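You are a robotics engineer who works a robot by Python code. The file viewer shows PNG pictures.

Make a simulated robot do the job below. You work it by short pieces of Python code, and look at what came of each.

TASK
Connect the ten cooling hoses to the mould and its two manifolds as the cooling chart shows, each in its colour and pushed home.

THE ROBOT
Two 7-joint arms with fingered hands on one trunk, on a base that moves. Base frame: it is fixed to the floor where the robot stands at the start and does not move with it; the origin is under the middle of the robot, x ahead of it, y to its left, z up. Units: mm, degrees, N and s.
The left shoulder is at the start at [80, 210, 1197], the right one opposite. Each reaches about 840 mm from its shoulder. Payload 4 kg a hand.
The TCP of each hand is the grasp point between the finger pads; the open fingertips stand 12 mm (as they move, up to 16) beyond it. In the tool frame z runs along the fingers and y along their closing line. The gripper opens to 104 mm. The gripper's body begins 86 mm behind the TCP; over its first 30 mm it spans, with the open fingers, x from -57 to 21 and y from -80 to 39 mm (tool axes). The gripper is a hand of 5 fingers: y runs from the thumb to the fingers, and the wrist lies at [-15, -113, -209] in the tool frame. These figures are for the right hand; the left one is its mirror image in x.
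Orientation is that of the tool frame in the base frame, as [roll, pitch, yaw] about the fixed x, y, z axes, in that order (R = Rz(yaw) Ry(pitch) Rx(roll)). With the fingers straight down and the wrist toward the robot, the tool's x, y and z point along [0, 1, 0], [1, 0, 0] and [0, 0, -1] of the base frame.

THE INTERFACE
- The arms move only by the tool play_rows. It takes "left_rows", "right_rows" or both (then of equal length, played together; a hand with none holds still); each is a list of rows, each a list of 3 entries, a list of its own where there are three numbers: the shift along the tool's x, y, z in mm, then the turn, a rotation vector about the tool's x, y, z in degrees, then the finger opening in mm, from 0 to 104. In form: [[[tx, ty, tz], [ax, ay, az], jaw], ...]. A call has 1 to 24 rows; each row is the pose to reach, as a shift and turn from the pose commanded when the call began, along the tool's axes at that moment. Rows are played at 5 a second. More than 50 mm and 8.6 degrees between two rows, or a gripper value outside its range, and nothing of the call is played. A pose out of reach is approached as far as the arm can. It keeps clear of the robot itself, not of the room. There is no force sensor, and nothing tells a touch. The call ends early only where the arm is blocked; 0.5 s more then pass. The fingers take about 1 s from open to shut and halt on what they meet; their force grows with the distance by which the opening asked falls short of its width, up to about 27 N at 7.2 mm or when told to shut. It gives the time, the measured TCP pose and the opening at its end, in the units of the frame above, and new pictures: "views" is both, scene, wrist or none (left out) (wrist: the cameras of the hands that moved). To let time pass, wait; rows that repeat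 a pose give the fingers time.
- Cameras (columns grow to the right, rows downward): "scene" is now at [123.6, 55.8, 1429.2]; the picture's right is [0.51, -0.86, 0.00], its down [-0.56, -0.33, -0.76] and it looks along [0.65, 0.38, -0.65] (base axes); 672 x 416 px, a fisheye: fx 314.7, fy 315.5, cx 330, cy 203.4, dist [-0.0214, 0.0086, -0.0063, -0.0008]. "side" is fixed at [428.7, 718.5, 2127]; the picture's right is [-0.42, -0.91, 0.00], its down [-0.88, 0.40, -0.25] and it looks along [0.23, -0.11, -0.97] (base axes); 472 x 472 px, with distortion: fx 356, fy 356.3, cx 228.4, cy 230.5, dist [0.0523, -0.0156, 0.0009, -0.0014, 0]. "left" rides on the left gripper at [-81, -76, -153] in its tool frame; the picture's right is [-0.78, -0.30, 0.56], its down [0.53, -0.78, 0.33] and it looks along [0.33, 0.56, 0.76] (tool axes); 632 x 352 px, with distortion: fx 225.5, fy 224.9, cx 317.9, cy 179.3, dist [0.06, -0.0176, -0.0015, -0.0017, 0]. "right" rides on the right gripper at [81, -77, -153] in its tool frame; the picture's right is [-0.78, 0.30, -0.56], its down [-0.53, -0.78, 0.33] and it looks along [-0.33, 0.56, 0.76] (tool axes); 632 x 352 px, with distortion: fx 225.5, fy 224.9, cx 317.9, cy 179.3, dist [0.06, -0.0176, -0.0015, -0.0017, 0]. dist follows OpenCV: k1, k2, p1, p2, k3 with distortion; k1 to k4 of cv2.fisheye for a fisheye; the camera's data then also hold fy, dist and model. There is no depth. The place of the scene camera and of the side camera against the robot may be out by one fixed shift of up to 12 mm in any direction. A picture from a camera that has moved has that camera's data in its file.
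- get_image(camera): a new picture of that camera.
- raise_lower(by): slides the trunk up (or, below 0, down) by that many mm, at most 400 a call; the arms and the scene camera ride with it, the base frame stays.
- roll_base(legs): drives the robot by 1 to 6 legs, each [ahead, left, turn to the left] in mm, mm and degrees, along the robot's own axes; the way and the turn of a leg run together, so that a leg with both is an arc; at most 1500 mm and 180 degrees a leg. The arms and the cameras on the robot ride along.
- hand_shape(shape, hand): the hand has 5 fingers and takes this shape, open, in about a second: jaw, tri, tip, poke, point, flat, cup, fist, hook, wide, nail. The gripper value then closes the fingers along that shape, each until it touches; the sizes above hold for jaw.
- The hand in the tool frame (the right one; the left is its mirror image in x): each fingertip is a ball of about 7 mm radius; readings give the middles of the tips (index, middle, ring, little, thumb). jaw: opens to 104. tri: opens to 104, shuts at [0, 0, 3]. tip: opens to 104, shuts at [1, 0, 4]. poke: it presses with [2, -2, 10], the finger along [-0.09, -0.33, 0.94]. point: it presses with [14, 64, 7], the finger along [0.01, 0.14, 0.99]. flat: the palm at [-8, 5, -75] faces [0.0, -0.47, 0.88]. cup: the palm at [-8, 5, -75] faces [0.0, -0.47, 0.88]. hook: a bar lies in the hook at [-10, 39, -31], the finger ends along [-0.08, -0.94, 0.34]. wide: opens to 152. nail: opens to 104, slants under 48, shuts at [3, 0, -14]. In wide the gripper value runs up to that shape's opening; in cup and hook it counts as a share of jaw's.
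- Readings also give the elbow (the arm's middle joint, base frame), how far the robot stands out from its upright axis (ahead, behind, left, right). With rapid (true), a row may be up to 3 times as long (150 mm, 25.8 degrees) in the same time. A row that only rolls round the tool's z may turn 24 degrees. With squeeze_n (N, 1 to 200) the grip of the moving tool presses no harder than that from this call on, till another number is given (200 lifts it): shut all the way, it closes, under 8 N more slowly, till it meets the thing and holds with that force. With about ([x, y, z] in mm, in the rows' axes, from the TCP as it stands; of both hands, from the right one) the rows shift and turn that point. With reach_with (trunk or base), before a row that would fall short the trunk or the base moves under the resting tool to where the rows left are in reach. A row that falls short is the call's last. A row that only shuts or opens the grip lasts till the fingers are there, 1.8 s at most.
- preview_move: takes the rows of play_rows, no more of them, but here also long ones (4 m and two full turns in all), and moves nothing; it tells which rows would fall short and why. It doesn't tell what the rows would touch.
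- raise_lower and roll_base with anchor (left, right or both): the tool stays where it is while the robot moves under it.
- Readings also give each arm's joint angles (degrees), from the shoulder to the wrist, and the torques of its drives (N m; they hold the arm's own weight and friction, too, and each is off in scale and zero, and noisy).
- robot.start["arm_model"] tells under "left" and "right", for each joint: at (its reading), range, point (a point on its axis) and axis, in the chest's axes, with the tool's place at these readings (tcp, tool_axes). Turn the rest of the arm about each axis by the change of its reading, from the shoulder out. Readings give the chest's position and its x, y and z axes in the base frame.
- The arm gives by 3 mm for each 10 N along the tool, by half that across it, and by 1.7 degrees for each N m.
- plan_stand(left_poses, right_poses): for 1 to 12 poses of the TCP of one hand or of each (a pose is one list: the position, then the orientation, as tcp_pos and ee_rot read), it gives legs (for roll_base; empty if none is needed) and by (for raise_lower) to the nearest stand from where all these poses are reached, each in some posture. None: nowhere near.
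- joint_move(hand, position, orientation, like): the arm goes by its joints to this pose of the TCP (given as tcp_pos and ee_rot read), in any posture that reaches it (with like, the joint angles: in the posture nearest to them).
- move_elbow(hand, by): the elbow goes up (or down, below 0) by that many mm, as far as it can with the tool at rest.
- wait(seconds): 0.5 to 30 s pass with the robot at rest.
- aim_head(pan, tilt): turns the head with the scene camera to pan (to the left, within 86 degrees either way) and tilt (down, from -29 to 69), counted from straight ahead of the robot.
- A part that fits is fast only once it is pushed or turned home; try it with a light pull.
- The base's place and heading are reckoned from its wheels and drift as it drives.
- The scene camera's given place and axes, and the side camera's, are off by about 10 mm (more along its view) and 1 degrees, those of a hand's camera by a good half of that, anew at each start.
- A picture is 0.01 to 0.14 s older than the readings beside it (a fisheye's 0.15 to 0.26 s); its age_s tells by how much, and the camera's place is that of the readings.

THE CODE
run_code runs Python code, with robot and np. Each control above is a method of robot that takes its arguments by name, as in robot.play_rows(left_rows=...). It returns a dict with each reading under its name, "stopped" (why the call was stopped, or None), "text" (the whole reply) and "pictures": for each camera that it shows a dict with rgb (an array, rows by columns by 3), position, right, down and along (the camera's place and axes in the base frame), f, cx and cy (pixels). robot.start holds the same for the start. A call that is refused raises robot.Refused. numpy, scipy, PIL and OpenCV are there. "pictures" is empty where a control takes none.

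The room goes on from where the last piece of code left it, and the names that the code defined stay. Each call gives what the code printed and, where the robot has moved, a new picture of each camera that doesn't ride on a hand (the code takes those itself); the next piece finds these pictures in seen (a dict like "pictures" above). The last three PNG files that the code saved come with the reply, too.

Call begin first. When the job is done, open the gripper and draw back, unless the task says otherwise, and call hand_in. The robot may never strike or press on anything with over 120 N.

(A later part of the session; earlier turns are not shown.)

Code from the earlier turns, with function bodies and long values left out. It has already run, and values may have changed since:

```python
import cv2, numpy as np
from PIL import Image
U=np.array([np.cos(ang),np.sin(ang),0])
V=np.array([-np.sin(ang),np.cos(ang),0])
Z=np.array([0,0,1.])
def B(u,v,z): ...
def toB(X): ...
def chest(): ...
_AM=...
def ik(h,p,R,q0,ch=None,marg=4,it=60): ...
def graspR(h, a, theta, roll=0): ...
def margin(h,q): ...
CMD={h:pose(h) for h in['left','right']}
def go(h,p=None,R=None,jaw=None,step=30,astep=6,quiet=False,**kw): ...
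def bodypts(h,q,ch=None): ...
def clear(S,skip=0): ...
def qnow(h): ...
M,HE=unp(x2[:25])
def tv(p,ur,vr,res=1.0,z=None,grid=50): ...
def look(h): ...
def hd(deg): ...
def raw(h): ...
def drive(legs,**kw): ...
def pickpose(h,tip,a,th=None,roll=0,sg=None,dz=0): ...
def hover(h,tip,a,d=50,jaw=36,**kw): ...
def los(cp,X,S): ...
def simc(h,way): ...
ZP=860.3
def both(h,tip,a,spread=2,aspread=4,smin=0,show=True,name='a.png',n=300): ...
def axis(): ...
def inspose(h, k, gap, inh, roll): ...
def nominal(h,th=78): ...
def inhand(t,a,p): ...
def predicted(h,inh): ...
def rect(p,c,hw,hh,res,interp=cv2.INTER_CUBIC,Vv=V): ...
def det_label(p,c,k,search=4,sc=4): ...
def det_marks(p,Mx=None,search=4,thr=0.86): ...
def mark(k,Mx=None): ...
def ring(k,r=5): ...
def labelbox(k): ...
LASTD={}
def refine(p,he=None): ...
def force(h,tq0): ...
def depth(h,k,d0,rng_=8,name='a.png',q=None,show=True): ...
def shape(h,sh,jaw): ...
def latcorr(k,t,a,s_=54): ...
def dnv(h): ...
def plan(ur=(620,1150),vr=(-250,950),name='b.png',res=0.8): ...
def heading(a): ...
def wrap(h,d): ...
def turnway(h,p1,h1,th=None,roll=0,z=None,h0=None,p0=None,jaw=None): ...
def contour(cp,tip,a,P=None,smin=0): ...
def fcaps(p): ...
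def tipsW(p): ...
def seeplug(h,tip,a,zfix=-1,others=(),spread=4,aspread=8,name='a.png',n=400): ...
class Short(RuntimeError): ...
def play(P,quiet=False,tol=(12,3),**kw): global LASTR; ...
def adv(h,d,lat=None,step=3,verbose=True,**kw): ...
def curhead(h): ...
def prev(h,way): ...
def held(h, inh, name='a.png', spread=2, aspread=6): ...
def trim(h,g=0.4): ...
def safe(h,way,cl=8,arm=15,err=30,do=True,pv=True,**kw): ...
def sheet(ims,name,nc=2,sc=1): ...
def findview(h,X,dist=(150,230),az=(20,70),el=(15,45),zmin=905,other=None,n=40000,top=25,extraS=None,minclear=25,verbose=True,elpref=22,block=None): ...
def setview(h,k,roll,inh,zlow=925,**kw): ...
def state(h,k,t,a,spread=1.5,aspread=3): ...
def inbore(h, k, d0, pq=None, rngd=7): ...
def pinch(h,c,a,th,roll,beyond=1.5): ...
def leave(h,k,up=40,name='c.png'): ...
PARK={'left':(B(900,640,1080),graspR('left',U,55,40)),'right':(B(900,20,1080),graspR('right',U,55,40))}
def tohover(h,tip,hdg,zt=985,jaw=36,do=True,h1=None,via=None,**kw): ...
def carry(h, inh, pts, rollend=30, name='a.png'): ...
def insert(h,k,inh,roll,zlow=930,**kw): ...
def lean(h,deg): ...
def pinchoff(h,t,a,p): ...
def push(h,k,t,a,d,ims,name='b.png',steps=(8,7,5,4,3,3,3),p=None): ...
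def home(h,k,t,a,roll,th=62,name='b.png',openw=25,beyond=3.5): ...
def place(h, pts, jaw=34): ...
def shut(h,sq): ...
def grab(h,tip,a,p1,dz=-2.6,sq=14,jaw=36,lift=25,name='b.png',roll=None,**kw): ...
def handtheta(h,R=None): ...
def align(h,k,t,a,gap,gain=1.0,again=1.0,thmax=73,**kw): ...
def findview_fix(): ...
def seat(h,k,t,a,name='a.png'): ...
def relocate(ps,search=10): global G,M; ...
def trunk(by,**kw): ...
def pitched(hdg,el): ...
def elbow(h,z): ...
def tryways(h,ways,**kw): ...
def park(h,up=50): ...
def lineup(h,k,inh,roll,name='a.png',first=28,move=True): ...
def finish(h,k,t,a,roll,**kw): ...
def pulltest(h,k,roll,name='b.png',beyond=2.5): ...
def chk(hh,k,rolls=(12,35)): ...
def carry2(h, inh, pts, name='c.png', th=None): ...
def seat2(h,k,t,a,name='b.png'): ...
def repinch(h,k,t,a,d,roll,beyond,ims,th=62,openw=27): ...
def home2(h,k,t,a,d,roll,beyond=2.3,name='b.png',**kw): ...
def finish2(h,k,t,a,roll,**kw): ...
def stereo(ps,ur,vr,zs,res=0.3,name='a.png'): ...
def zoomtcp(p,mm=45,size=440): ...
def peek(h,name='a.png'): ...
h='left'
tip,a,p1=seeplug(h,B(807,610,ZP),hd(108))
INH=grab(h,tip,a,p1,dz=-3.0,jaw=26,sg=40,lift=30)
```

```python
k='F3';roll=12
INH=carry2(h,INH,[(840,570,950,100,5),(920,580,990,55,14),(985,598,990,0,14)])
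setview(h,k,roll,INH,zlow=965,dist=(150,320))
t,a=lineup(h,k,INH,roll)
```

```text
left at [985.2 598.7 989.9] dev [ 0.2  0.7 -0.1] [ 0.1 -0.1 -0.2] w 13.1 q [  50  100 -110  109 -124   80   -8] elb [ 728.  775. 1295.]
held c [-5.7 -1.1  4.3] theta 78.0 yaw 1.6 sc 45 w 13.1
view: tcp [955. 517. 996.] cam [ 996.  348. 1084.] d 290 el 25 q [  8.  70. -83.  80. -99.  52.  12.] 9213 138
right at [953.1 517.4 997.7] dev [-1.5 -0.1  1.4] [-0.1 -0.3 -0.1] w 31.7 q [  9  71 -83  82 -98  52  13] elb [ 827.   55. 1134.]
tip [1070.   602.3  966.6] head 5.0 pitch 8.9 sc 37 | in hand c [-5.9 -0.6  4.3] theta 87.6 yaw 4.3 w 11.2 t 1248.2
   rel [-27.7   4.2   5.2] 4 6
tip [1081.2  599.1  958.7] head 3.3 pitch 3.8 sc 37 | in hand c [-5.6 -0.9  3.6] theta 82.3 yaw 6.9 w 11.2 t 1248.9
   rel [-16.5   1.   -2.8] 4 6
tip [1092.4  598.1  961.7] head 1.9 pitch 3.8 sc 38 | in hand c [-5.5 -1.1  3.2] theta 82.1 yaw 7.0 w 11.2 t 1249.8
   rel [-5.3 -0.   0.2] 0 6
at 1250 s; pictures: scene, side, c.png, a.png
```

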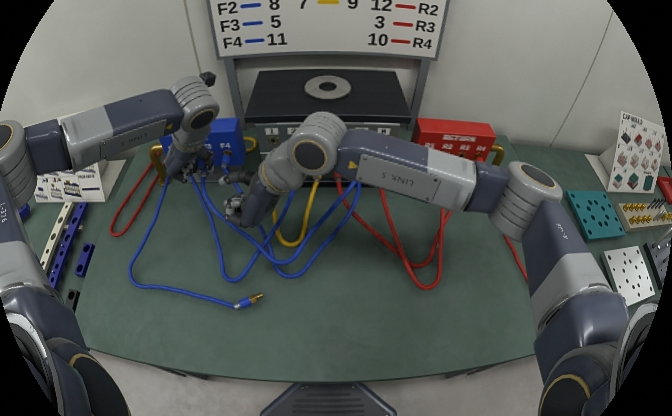

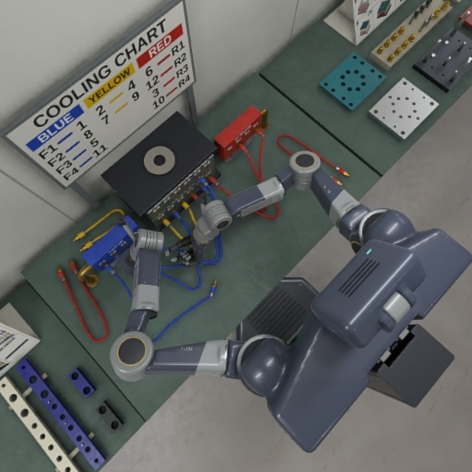

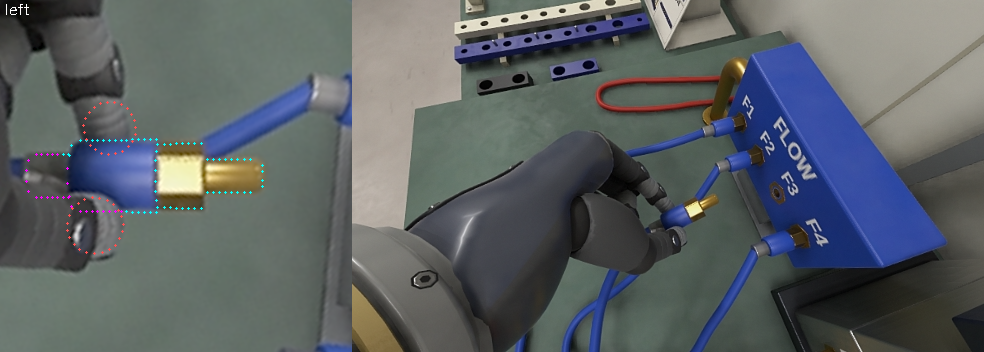

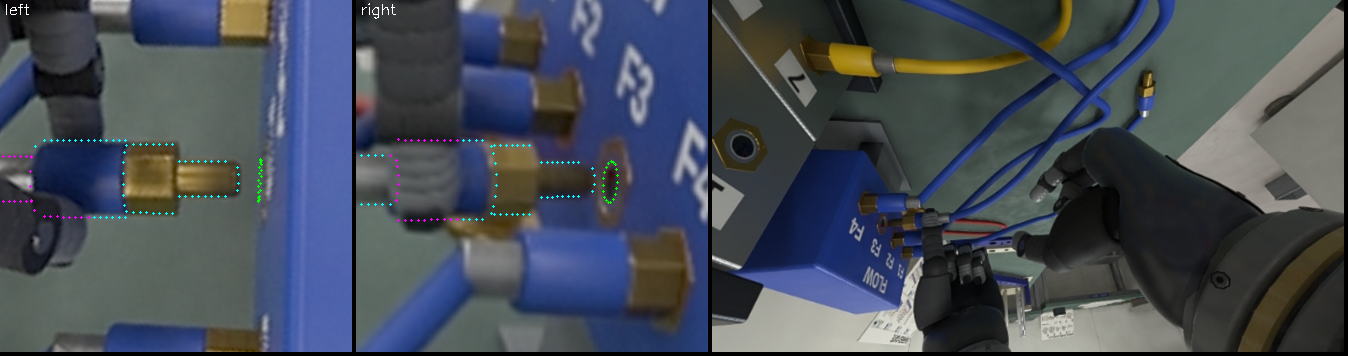

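```python
print(clear(bodypts(h,ik(h,CMD[h][0]+axis()*20,CMD[h][1],qnow(h))[0])))
t,a,d,p=seat2(h,k,t,a)
```

```text
(14.7, 'blue', 2)
  F3 depth 4.1 head 2.0 pitch 5.4 sc 0.42 marks 0 5 dev [ 0.8  0.2 -0.1] w 11.5
     grip [40.1  0.4 -0.1 13.7]
  F3 depth 7.7 head 2.1 pitch -3.5 sc 0.44 marks 0 5 dev [-1.7  3.1 -1.6] w 12.7
     grip [39.6  3.3  2.2 13.4]
at 1252 s; pictures: scene, side, b.png
```

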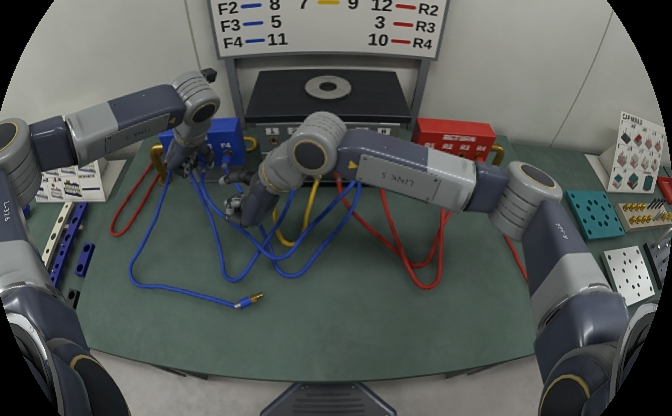

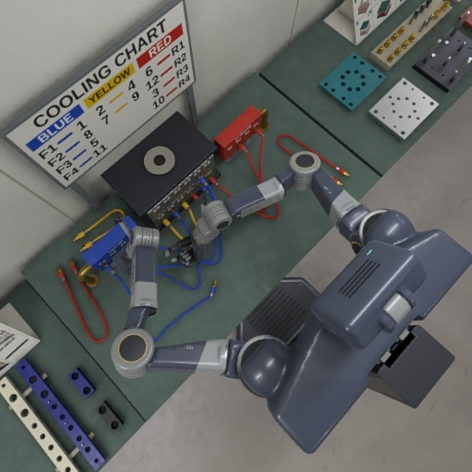

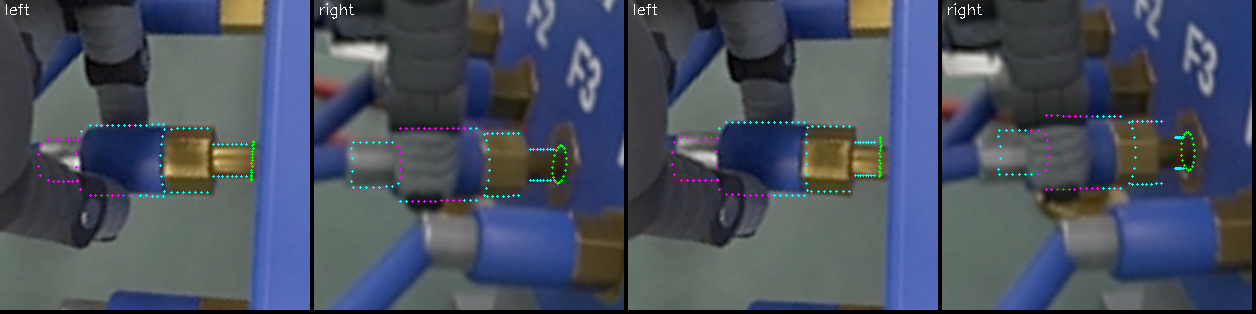

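```python
adv(h,3,verbose=False);t,a,d,i,p=inbore(h,k,8,rngd=4)
t,a,d=home2(h,k,t,a,d,roll,openw=27);leave(h,k)
```

```text
F3 depth 9.3 head 3.9 pitch 0.7 sc 0.43 marks 0 5 dev [0.  2.2 0.1] w 12.6
  F3 depth 8.3 head 1.7 pitch 3.0 sc 0.44 marks 0 4 dev [ 0.1 -1.3 -0.3] w 25.3
  F3 depth 8.1 head 2.6 pitch 2.4 sc 0.60 marks 4 5 dev [ 0.5 -0.6  1. ] w 26.1
  F3 depth 7.9 head -0.3 pitch 3.8 sc 0.61 marks 4 5 dev [ 1.  -0.5 -0.5] w 4.8
     pinch [55.3  1.9  0.1  7.3]
  F3 depth 8.7 head -1.1 pitch 2.0 sc 0.60 marks 4 5 dev [-3.7 -0.3  0.6] w 5.0
     pinch [54.4  2.4  0.7  6.2]
  F3 depth 9.6 head -1.7 pitch 2.1 sc 0.63 marks 4 5 dev [-6.9  1.9 -0.3] w 4.9
     pinch [53.3  2.4  0.6  7.7]
  F3 depth 10.8 head -2.2 pitch 1.9 sc 0.62 marks 4 5 dev [-10.1   2.3  -2.2] w 4.9
     pinch [52.4  1.9  0.3  6.6]
  F3 depth 14.6 head -0.2 pitch 0.1 sc 0.53 marks 4 5 dev [-9.7  2.  -1.6] w 4.9
     pinch [51.7  2.2  0.2  6.6]
  F3 depth 14.6 head -0.1 pitch -0.3 sc 0.53 marks 4 5 dev [-12.1   1.7  -1.8] w 4.9
  F3 depth 14.5 head 1.3 pitch -1.5 sc 0.54 marks 4 5 dev [5.4 0.6 0.2] w 4.2
  pull [-8.5  0.2  0.3]
  F3 depth 14.2 head 3.0 pitch -1.4 sc 0.55 marks 4 5 dev [-0.5 -0.8 -0. ] w 24.9
at 1267 s; pictures: scene, side, b.png, c.png
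```

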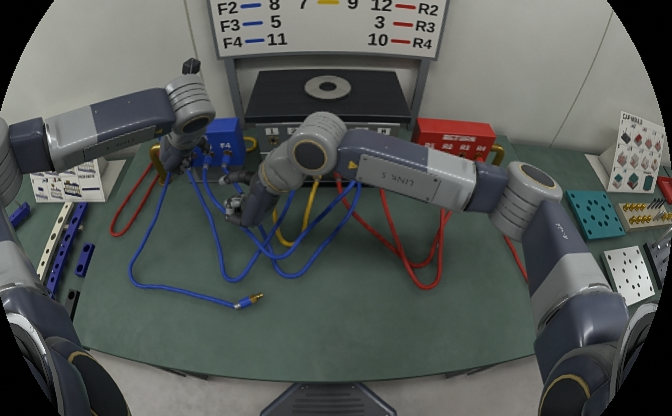

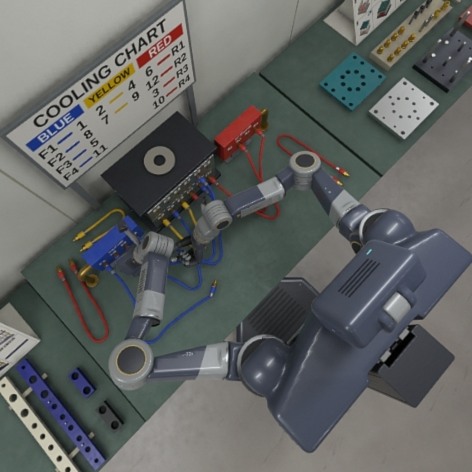

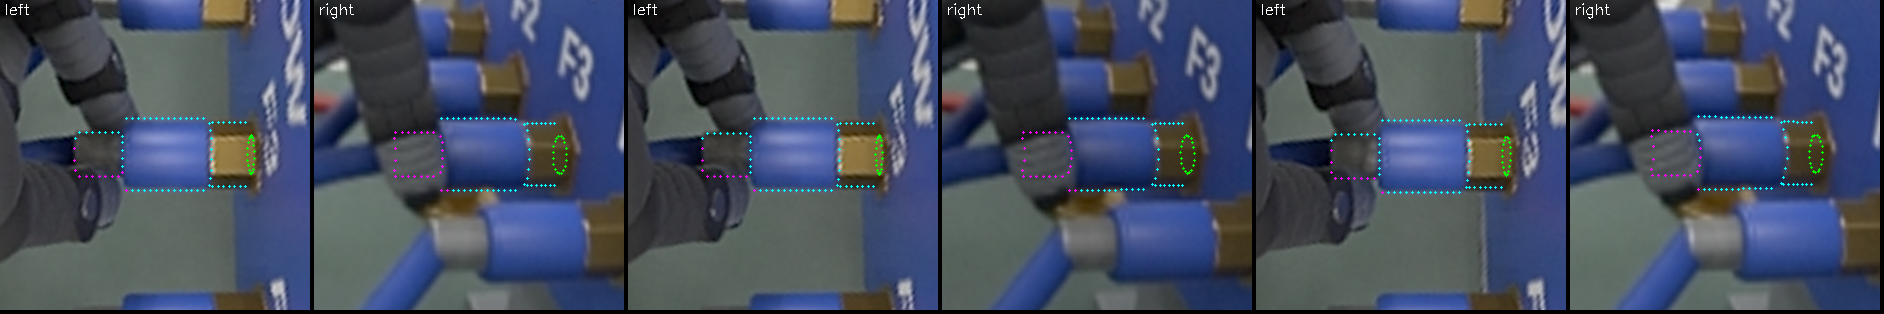

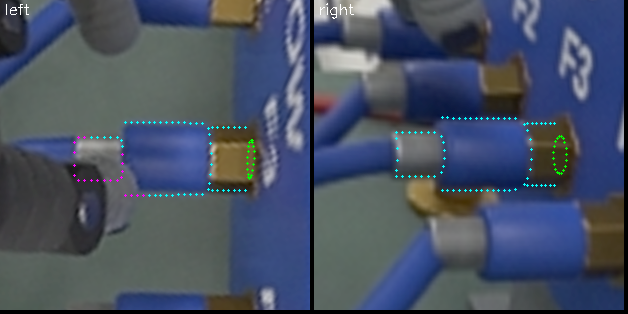

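```python
park('right'); park('left'); sc_=plan((650,1000),(300,800),res=0.5)
chk('right','1')
tohover('left',B(807,455,ZP),-62,via=(860,560,1000),zt=975,do=False);tohover('right',B(807,455,ZP),-62,via=(860,300,1000),zt=975,do=False)
```

```text
right 1 12 ins [ -27.   92. -107.   47. -112.   99.   -2.] 0.2 16 (60.4, 'mould', 1)
right 1 12 home [ -30.   92. -106.   32. -109.   96.  -17.] 0.0 19 (28.5, 'mtop', 3)
right 1 35 ins [ -10.   91.  -97.   68. -114.   85.   11.] 0.0 30 (57.4, 'mtop', 1)
right 1 35 home [ -10.   91.  -96.   57. -108.   83.   -4.] 0.1 32 (26.8, 'mtop', 3)
check {'clear': (54.6, 'table', 0), 'err': 60.8, 'marg': 4, 'q': [24, 97, -143, 143, -160, 87, 0], 'arm': 361} left hand would fall short: row 10, 11, 12, 13, 14, 15, 16, 17, 18, 19, 20 (row 10: the arm would meet the robot's body; short by 11.0 mm and 6.0 degrees; another posture of the arm reaches the last pose; with reach_with the robot looks for a place from which the rows are in reach)
check {'clear': (42.5, 'table', 0), 'err': 42.1, 'marg': 4, 'q': [-57, 84, -143, 14, -37, 111, 48], 'arm': -34} right hand would fall short: row 18, 19, 20, 21, 22, 23, 24 (row 18: the arm would meet the other arm; short by 19.0 mm and 5.0 degrees; no clear posture reaches the last pose from here; it does with the base 71.0 mm ahead and 71.0 to the left; it does with the tool turned by [19.0, -17.0, 16.0] degrees about the base axes; with reach_with the robot looks for a place from which the rows are in reach)
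at 1274 s; pictures: scene, side, b.png
```

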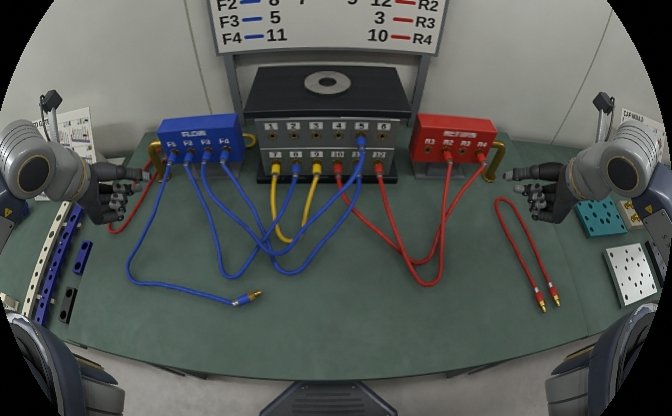

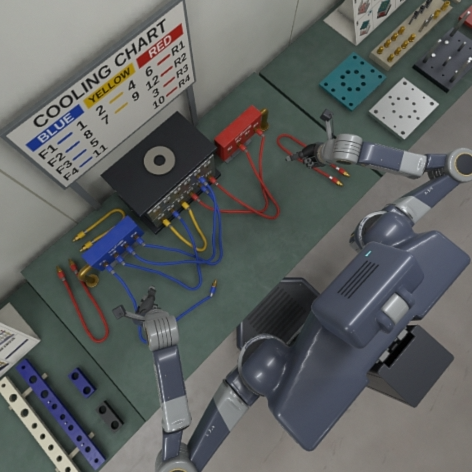

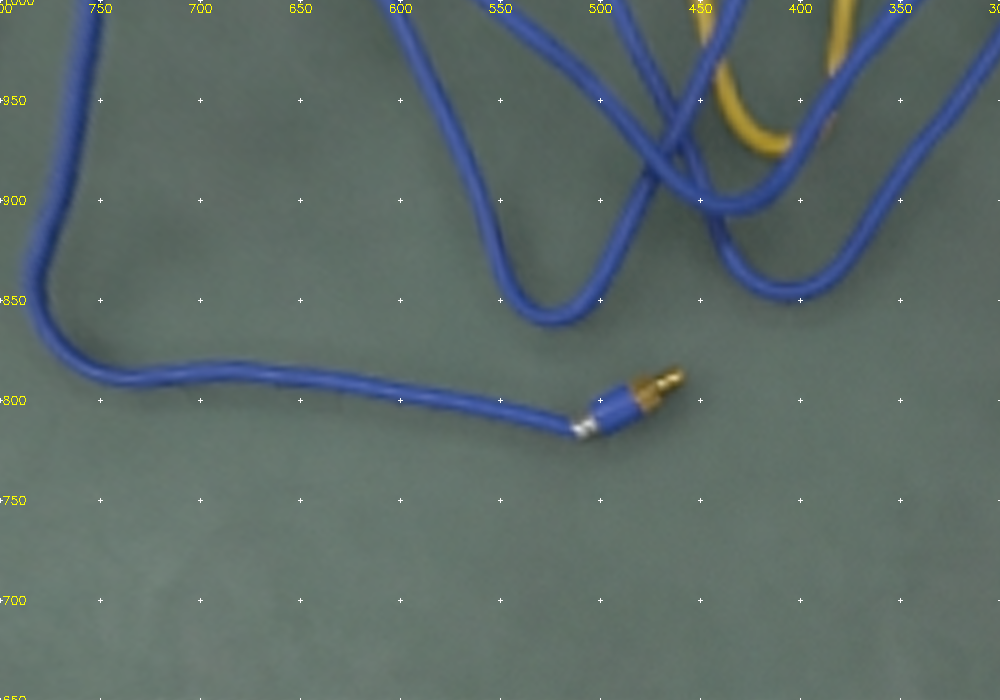

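```python
trunk(170,anchor='both')
tohover('left',B(812,458,ZP),-62,via=(860,560,1000),zt=975,do=False)
```

```text
trunk None [ 471.   326.5 1390.6]
check {'clear': (64.4, 'table', 0), 'err': 96.2, 'marg': 4, 'q': [30, 71, -143, 113, -160, 75, -21], 'arm': 403} left hand would fall short: row 9, 10, 11, 12, 13, 14, 15, 16, 17, 18, 19, 20 (row 9: joint 3, 5 at its end (1 is at the shoulder); short by 8.0 mm and 5.0 degrees; another posture of the arm reaches the last pose; with reach_with the robot looks for a place from which the rows are in reach)
at 1277 s; pictures: scene, side
```

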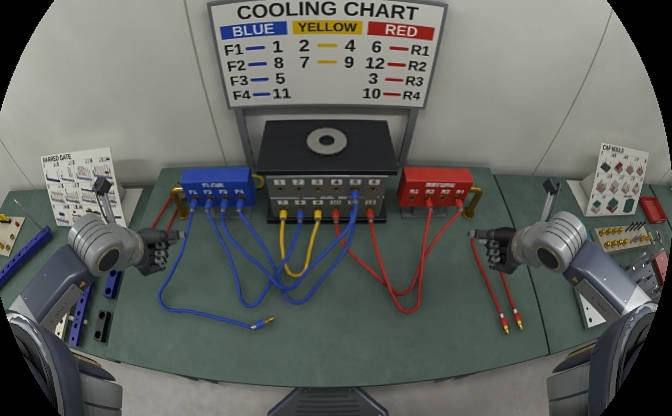

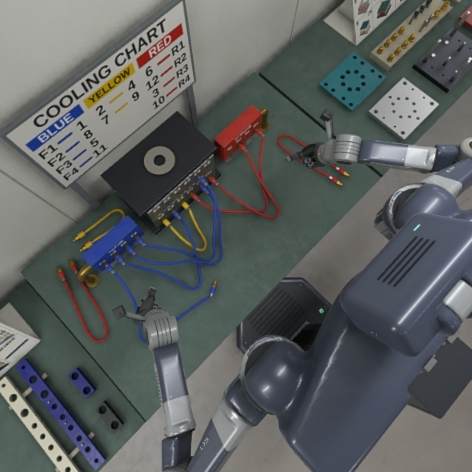

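```python
c0,C0_=chest()
for dv in(0,120,200):
  for zc in(1180,1260):
    ch=(np.r_[(c0+V*dv)[:2],zc],C0_)
    for th in(58,66):
        out=[]
        for p_,R_,j_ in(hover('right',B(812,458,ZP),hd(-62),th=th),(*pickpose('right',B(812,458,ZP),hd(-62),th=th),0)):
            q,e=ik('right',p_,R_,[-20,90,-120,50,-70,100,40],ch);out.append((q.round().astype(int).tolist(),round(e,1),round(margin('right',q))))
        print(dv,zc,th,out)
print(_AM['right'][5].tolist())
```

```text
0 1180 58 [([-55, 90, -143, 21, -36, 111, 50], 42.2, 4), ([-57, 84, -143, 16, -37, 111, 50], 29.7, 4)]
0 1180 66 [([-53, 91, -143, 20, -33, 111, 45], 27.3, 4), ([-56, 84, -143, 15, -33, 111, 45], 16.2, 4)]
0 1260 58 [([-60, 77, -143, 6, -39, 111, 45], 41.6, 4), ([-59, 70, -80, 6, -102, 111, 47], 37.4, 4)]
0 1260 66 [([-56, 77, -129, 6, -49, 111, 41], 27.4, 4), ([-57, 70, -77, 6, -101, 109, 43], 24.9, 4)]
120 1180 58 [([-39, 95, -135, 44, -44, 111, 55], 0.1, 4), ([-34, 85, -119, 49, -61, 111, 63], 0.0, 4)]
120 1180 66 [([-29, 92, -118, 51, -55, 111, 56], 0.0, 4), ([-28, 86, -116, 54, -60, 107, 60], 0.0, 8)]
120 1260 58 [([-39, 79, -121, 35, -63, 111, 55], 0.0, 4), ([-39, 75, -121, 36, -64, 106, 57], 0.1, 9)]
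120 1260 66 [([-32, 82, -118, 43, -62, 106, 53], 0.0, 9), ([-32, 77, -119, 44, -64, 101, 55], 0.0, 14)]
200 1180 58 [([-20, 93, -119, 67, -60, 111, 65], 0.0, 4), ([-19, 89, -121, 70, -62, 105, 67], 0.0, 10)]
200 1180 66 [([-14, 95, -116, 71, -59, 107, 60], 0.0, 8), ([-14, 90, -119, 74, -62, 101, 62], 0.0, 14)]
200 1260 58 [([-23, 83, -123, 59, -65, 104, 62], 0.0, 11), ([-23, 78, -125, 60, -67, 99, 63], 0.0, 16)]
200 1260 66 [([-16, 85, -121, 65, -65, 101, 57], 0.0, 14), ([-17, 80, -123, 65, -67, 96, 59], 0.0, 19)]
[[-107.0, 107.0], [-66.0, 124.0], [-147.0, 147.0], [2.0, 147.0], [-164.0, 164.0], [-115.0, 115.0], [-172.0, 172.0]]
at 1277 s; pictures: none, as the robot has not moved
```

```python
trunk(-100,anchor='both')
c_old=chest()[0].copy();PARK0={h_:(PARK[h_][0]-np.r_[c_old[:2],0],PARK[h_][1]) for h_ in PARK}
def repark():
    c=chest()[0]
    for h_ in PARK0: PARK[h_]=(PARK0[h_][0]+np.r_[c[:2],0],PARK0[h_][1])
drive([[0,200,0]]);repark();LASTD.clear()
ps=[raw('left'),raw('right')];print(relocate(ps))
sheet([z_['rgb'] for z_ in ps],'a.png',2);sc_=plan((650,1330),(200,1000),res=0.5)
```

```text
trunk None [ 470.4  327.  1290.9]
drive None [ 470.3  533.5 1291.3] [259.2, 663.6, 20.1]
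relocate [2.52, 5.72, 0.16, 0.1] [3, 20] 0.2
[2.5 5.7 0.2 0.1]
at 1281 s; pictures: scene, side, a.png, b.png
```

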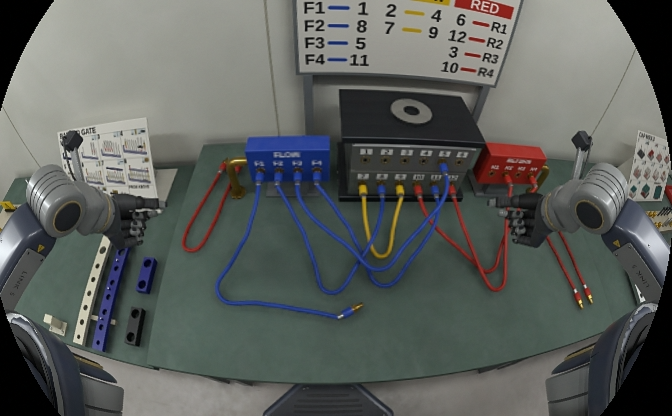

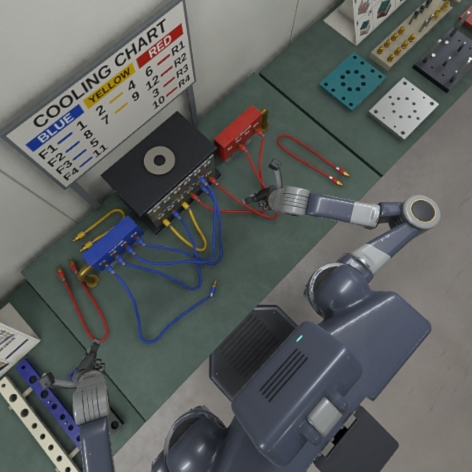

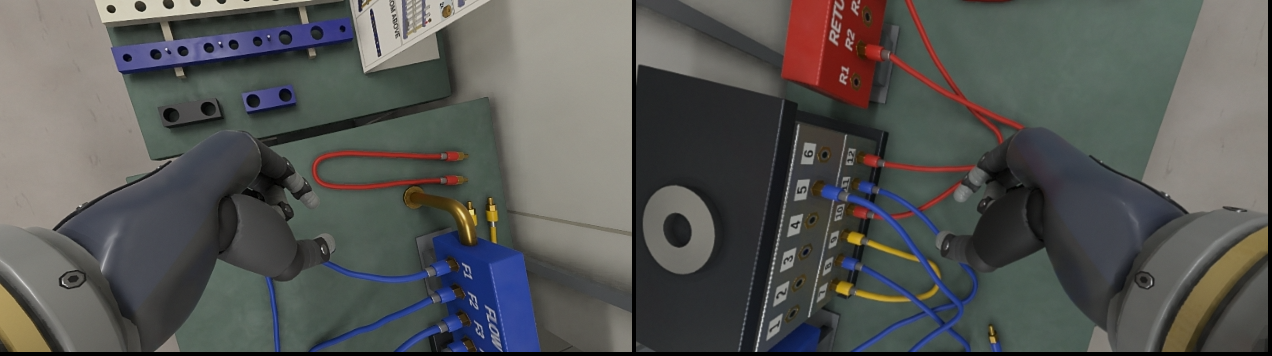

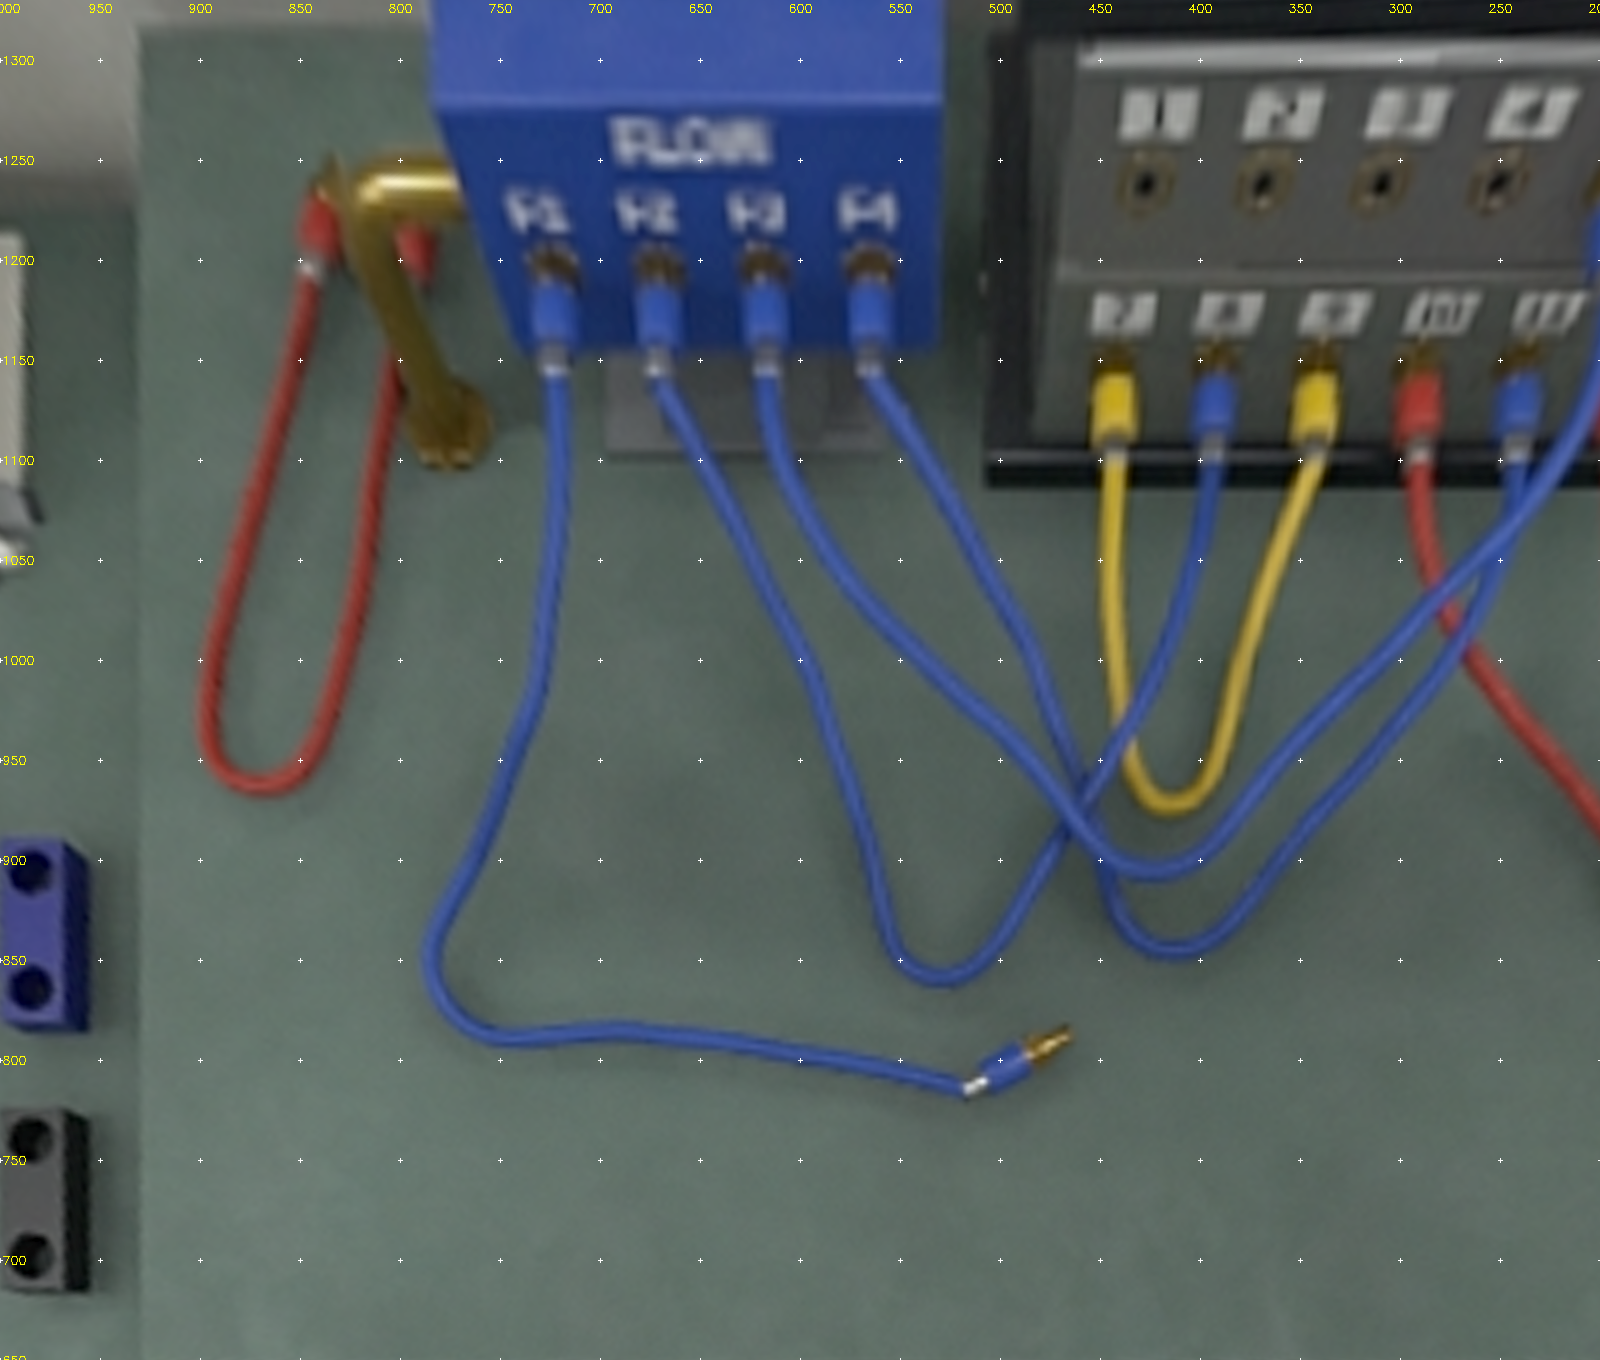

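```python
h='right'
tohover(h,B(814,466,ZP),-62,via=(860,400,1000),zt=975,jaw=32); tip,a,p1=seeplug(h,B(814,466,ZP),hd(-62))
```

```text
right at [812.5 512.5 908. ] dev [ 0.  -3.1 -0. ] [-0.1 -0.4  0.2] w 33.4 q [ -23   78 -123   56  -68  102   61] elb [ 827.  426. 1246.]
plug tip [816.3 464.9 860.3] heading -62.2 pitch 0.0 score 49.8 marks 0 [ 0.4 -1.  -0.  -0.  -0.1  0.1]
at 1287 s; pictures: scene, side, a.png
```

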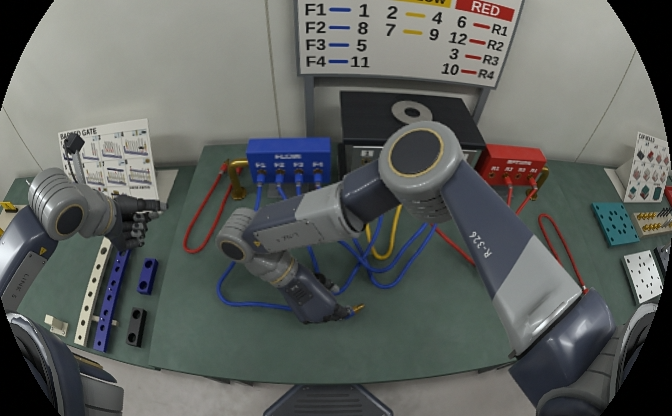

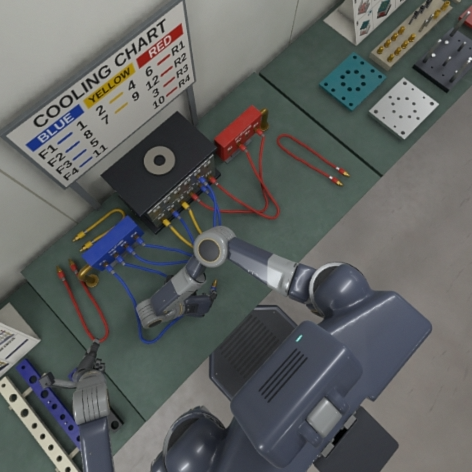

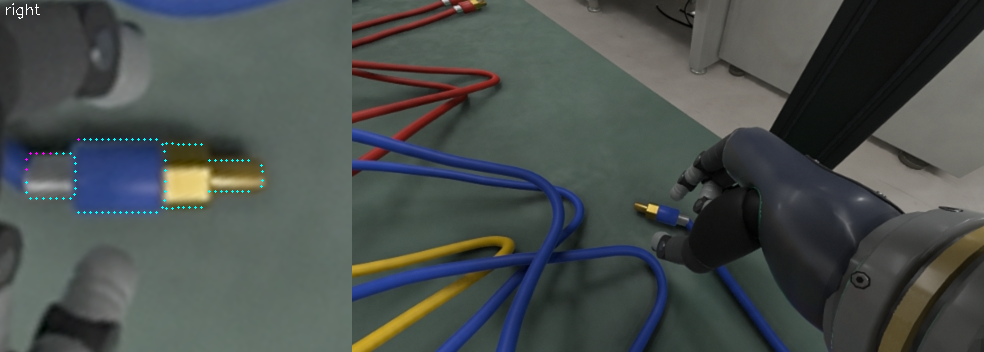

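```python
SG=41
INH=grab(h,tip,a,p1,dz=-2.8,jaw=30)
k='1';roll=35;v_=toB(M[k])[1]
INH=carry2(h,INH,[(825,495,950,-60,5),(910,475,1005,-35,22),(990,v_,1010,0,35)])
```

```text
width 22.7 20.1 dev [ 1.2 -1.8  0.2] [[-0.3, 14.6, 2.7], [1.1, -13.6, 2.5]]
held c [ 2.5 -0.3  6.1] theta 54.5 yaw -2.1 sc 40 w 20.1
right at [ 989.9  450.6 1008.3] dev [-0.1 -0.7 -1.7] [ 0.1  0.1 -0.3] w 18.0 q [  21  106 -124  102 -110   58   20] elb [ 813.  204. 1388.]
held c [ 3.  -0.3  5.9] theta 56.3 yaw -0.2 sc 41 w 18.0
at 1296 s; pictures: scene, side, b.png, c.png
```

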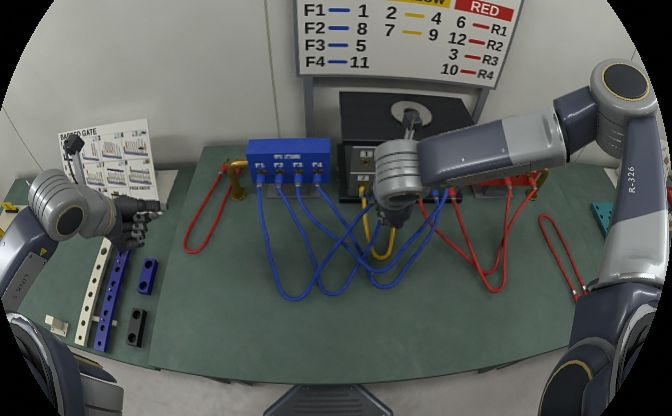

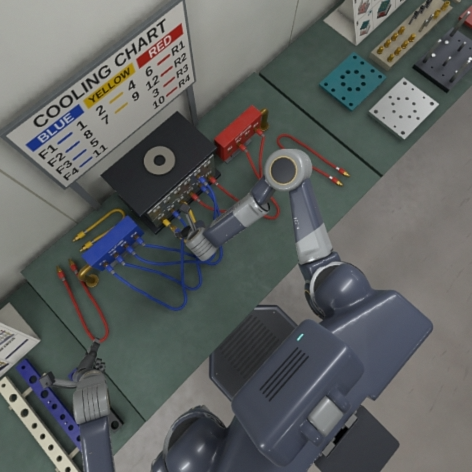

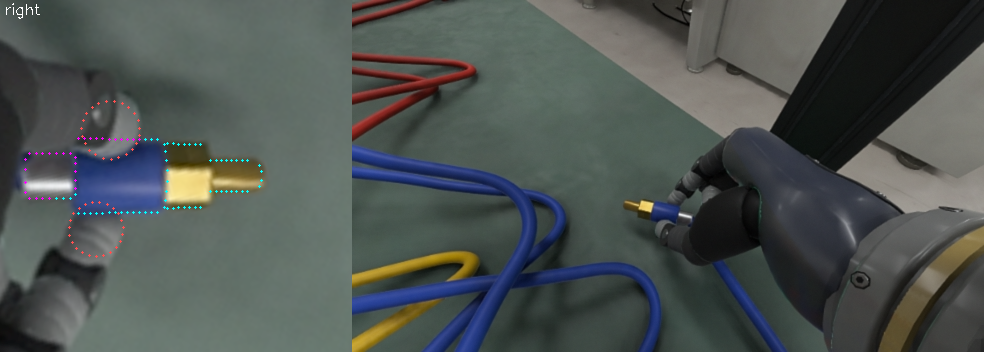

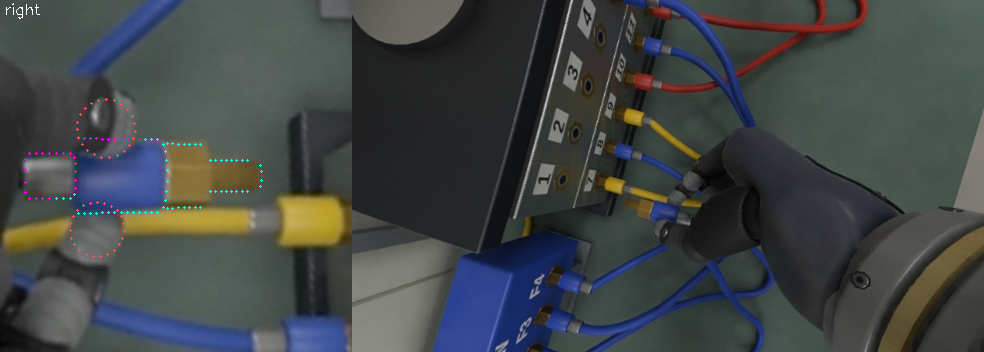

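```python
setview(h,k,roll,INH,zlow=1005,dist=(150,300))
t,a=lineup(h,k,INH,roll)
```

```text
view: tcp [1011.  522. 1046.] cam [ 986.  701. 1102.] d 287 el 22 q [  42.   52.  -82.   96. -112.   51.    9.] 8307 340
left at [1014.1  520.8 1046.9] dev [ 2.9 -1.2  0.8] [ 0.3 -0.1 -0.1] w 24.9 q [  41   53  -82   96 -112   51   10] elb [ 712.  914. 1112.]
tip [1073.1  449.2  992.6] head -0.3 pitch -4.4 sc 41 | in hand c [ 3.3 -0.8  5.4] theta 52.9 yaw 2.8 w 18.0 t 1301.5
   rel [-27.1  -2.   -3.5] 13 10
tip [1083.9  451.7  996.3] head 0.3 pitch 0.5 sc 40 | in hand c [ 3.3 -0.7  5.6] theta 53.4 yaw 2.3 w 18.0 t 1302.5
   rel [-16.3   0.5   0.1] 12 10
tip [1095.8  451.   996.5] head 0.1 pitch 0.3 sc 41 | in hand c [ 3.6 -1.   5.6] theta 53.5 yaw 2.5 w 18.0 t 1303.2
   rel [-4.4 -0.2  0.3] 11 10
at 1303 s; pictures: scene, side, a.png
```

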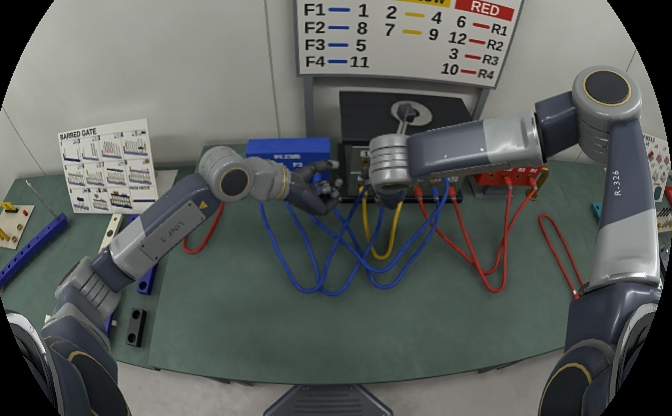

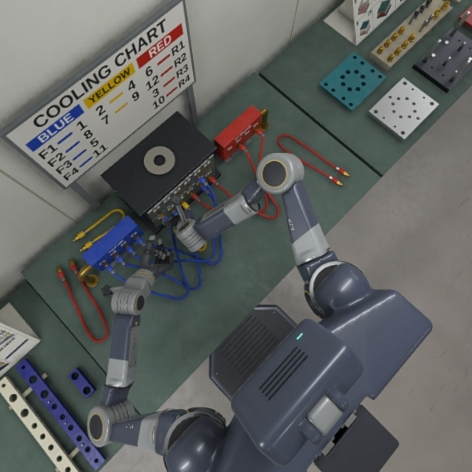

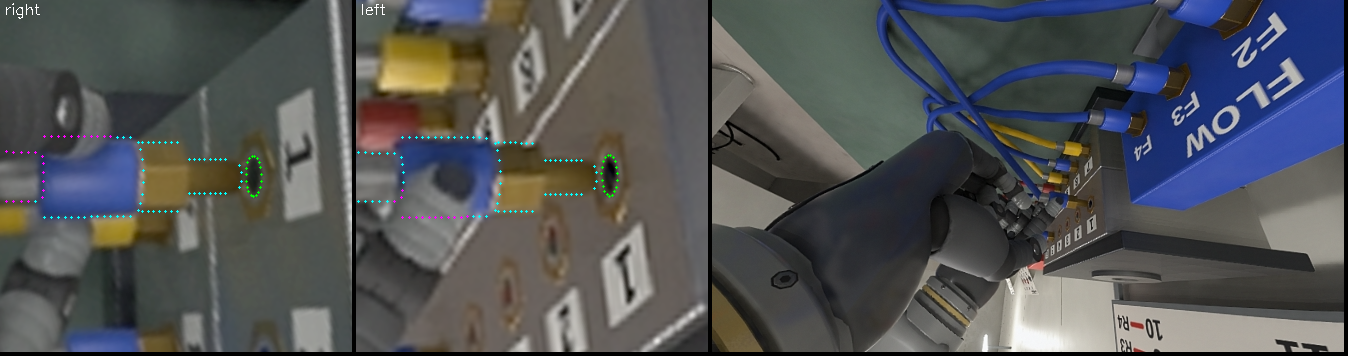

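```python
finish2(h,k,t,a,roll)
```

```text
1 depth 3.2 head -0.4 pitch 0.4 sc 0.47 marks 11 9 dev [-1.3  0.2 -0.6] w 18.0
     grip [40.5 -0.4  1.6 13.6]
  1 depth 4.0 head -0.2 pitch 2.7 sc 0.46 marks 10 9 dev [-3.2 -0.8 -1.1] w 15.6
     grip [39.3 -1.4  1.7 13.5]
  1 depth 4.8 head -0.5 pitch 2.5 sc 0.47 marks 10 9 dev [-3.4 -0.9 -0.6] w 15.5
     grip [38.6 -1.   1.9 12.7]
  1 depth 7.9 head -1.9 pitch 1.6 sc 0.44 marks 10 9 dev [-3.2  0.5 -0.6] w 15.3
     grip [36.9 -2.1  2.  12.4]
  1 depth 7.9 head -1.7 pitch 1.0 sc 0.50 marks 10 9 dev [ 0.4  0.1 -0.2] w 29.3
  1 depth 8.1 head -2.3 pitch 0.5 sc 0.59 marks 9 8 dev [ 0.2 -2.2 -0.6] w 27.2
  1 depth 8.0 head 0.3 pitch 1.8 sc 0.59 marks 9 9 dev [-0.9 -1.1 -1.6] w 5.1
     pinch [55.3  2.6  1.8  6.7]
  1 depth 8.4 head 1.1 pitch 2.2 sc 0.61 marks 9 9 dev [-4.9 -1.1 -0.9] w 5.1
     pinch [54.6  2.7  1.6  8.4]
  1 depth 9.3 head 1.9 pitch 2.0 sc 0.62 marks 9 9 dev [-7.4 -3.9 -2. ] w 5.1
     pinch [53.9  2.8  2.2  6.6]
  1 depth 10.2 head 1.8 pitch 3.0 sc 0.62 marks 9 9 dev [-12.   -4.   -2.7] w 5.2
     pinch [52.9  2.8  1.1  6.9]
  1 depth 13.9 head 1.1 pitch 0.6 sc 0.57 marks 8 9 dev [-11.   -3.8  -2.9] w 5.2
     pinch [52.4  3.3  1.1  6.9]
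  1 depth 13.9 head 1.0 pitch 0.7 sc 0.58 marks 8 8 dev [-13.2  -3.5  -3.1] w 5.2
  1 depth 13.7 head -0.4 pitch -3.9 sc 0.56 marks 10 9 dev [ 3.7 -2.  -0.4] w 5.1
  pull [-8.8 -0.6  0.1]
  1 depth 14.2 head -0.6 pitch -2.4 sc 0.57 marks 9 8 dev [-0.1  0.8  1.4] w 25.9
at 1320 s; pictures: scene, side, b.png, c.png
```

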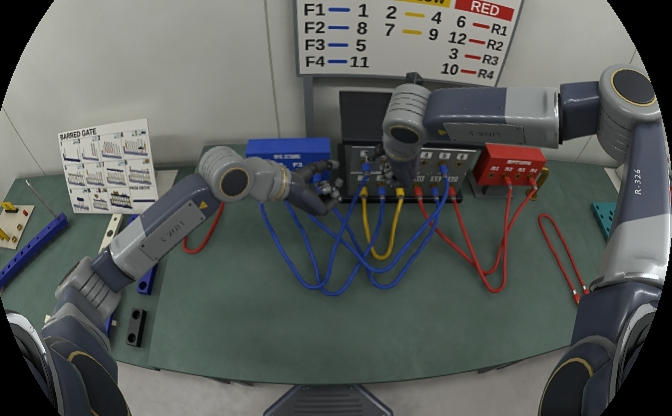

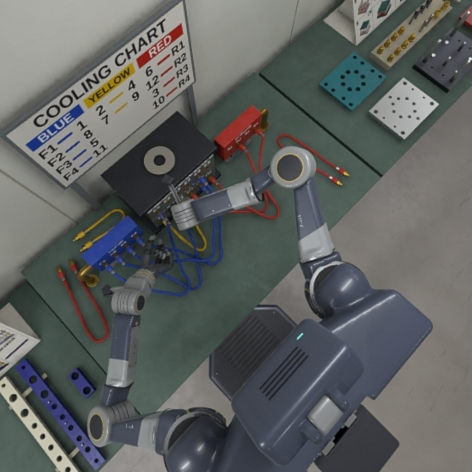

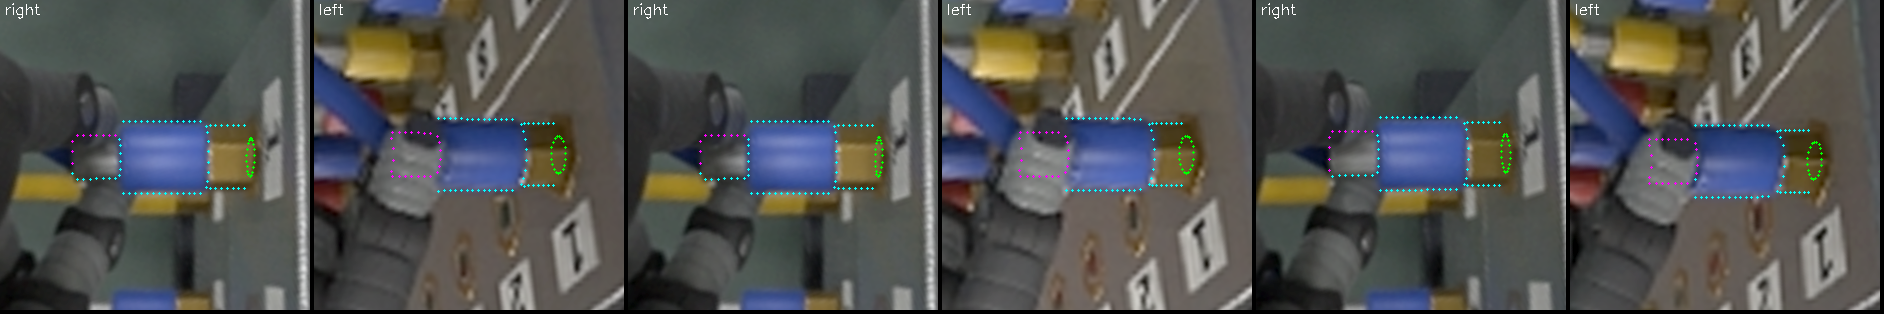

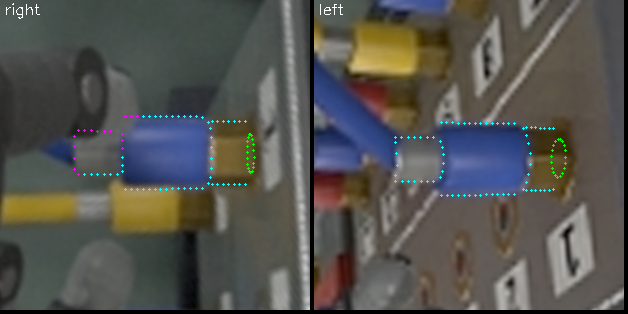

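```python
park('left'); park('right')
p_1=look('left')
way=[(B(1040,860,1090),graspR('left',U,62,25),None)]
print(simc('left',way));safe('left',way);p_2=look('left')
Image.fromarray(cv2.resize(p_2['rgb'],None,fx=2.5,fy=2.5,interpolation=cv2.INTER_CUBIC)).save('a.png')
Image.fromarray(np.hstack([tv(p_2,(1050,1350),(480,950),0.5),tv(seen['side'],(1050,1350),(480,950),0.5) if 0 else tv(p_1,(1050,1350),(480,950),0.5)])).save('b.png');print(toB(p_2['position']),len(p_2['ob']))
```

```text
{'clear': (98.9, 'blue', 1), 'err': 0.0, 'marg': 25, 'q': [59, 89, -89, 91, -115, 80, -41], 'arm': 568}
left at [1039.8  859.7 1089.7] dev [-0.2 -0.3 -0.3] [-0.2  0.   0.2] w 24.9 q [  59   89  -89   92 -115   80  -41] elb [ 686. 1011. 1296.]
[1040.8  860.4 1279.1] 0
at 1328 s; pictures: scene, side, a.png, b.png
```

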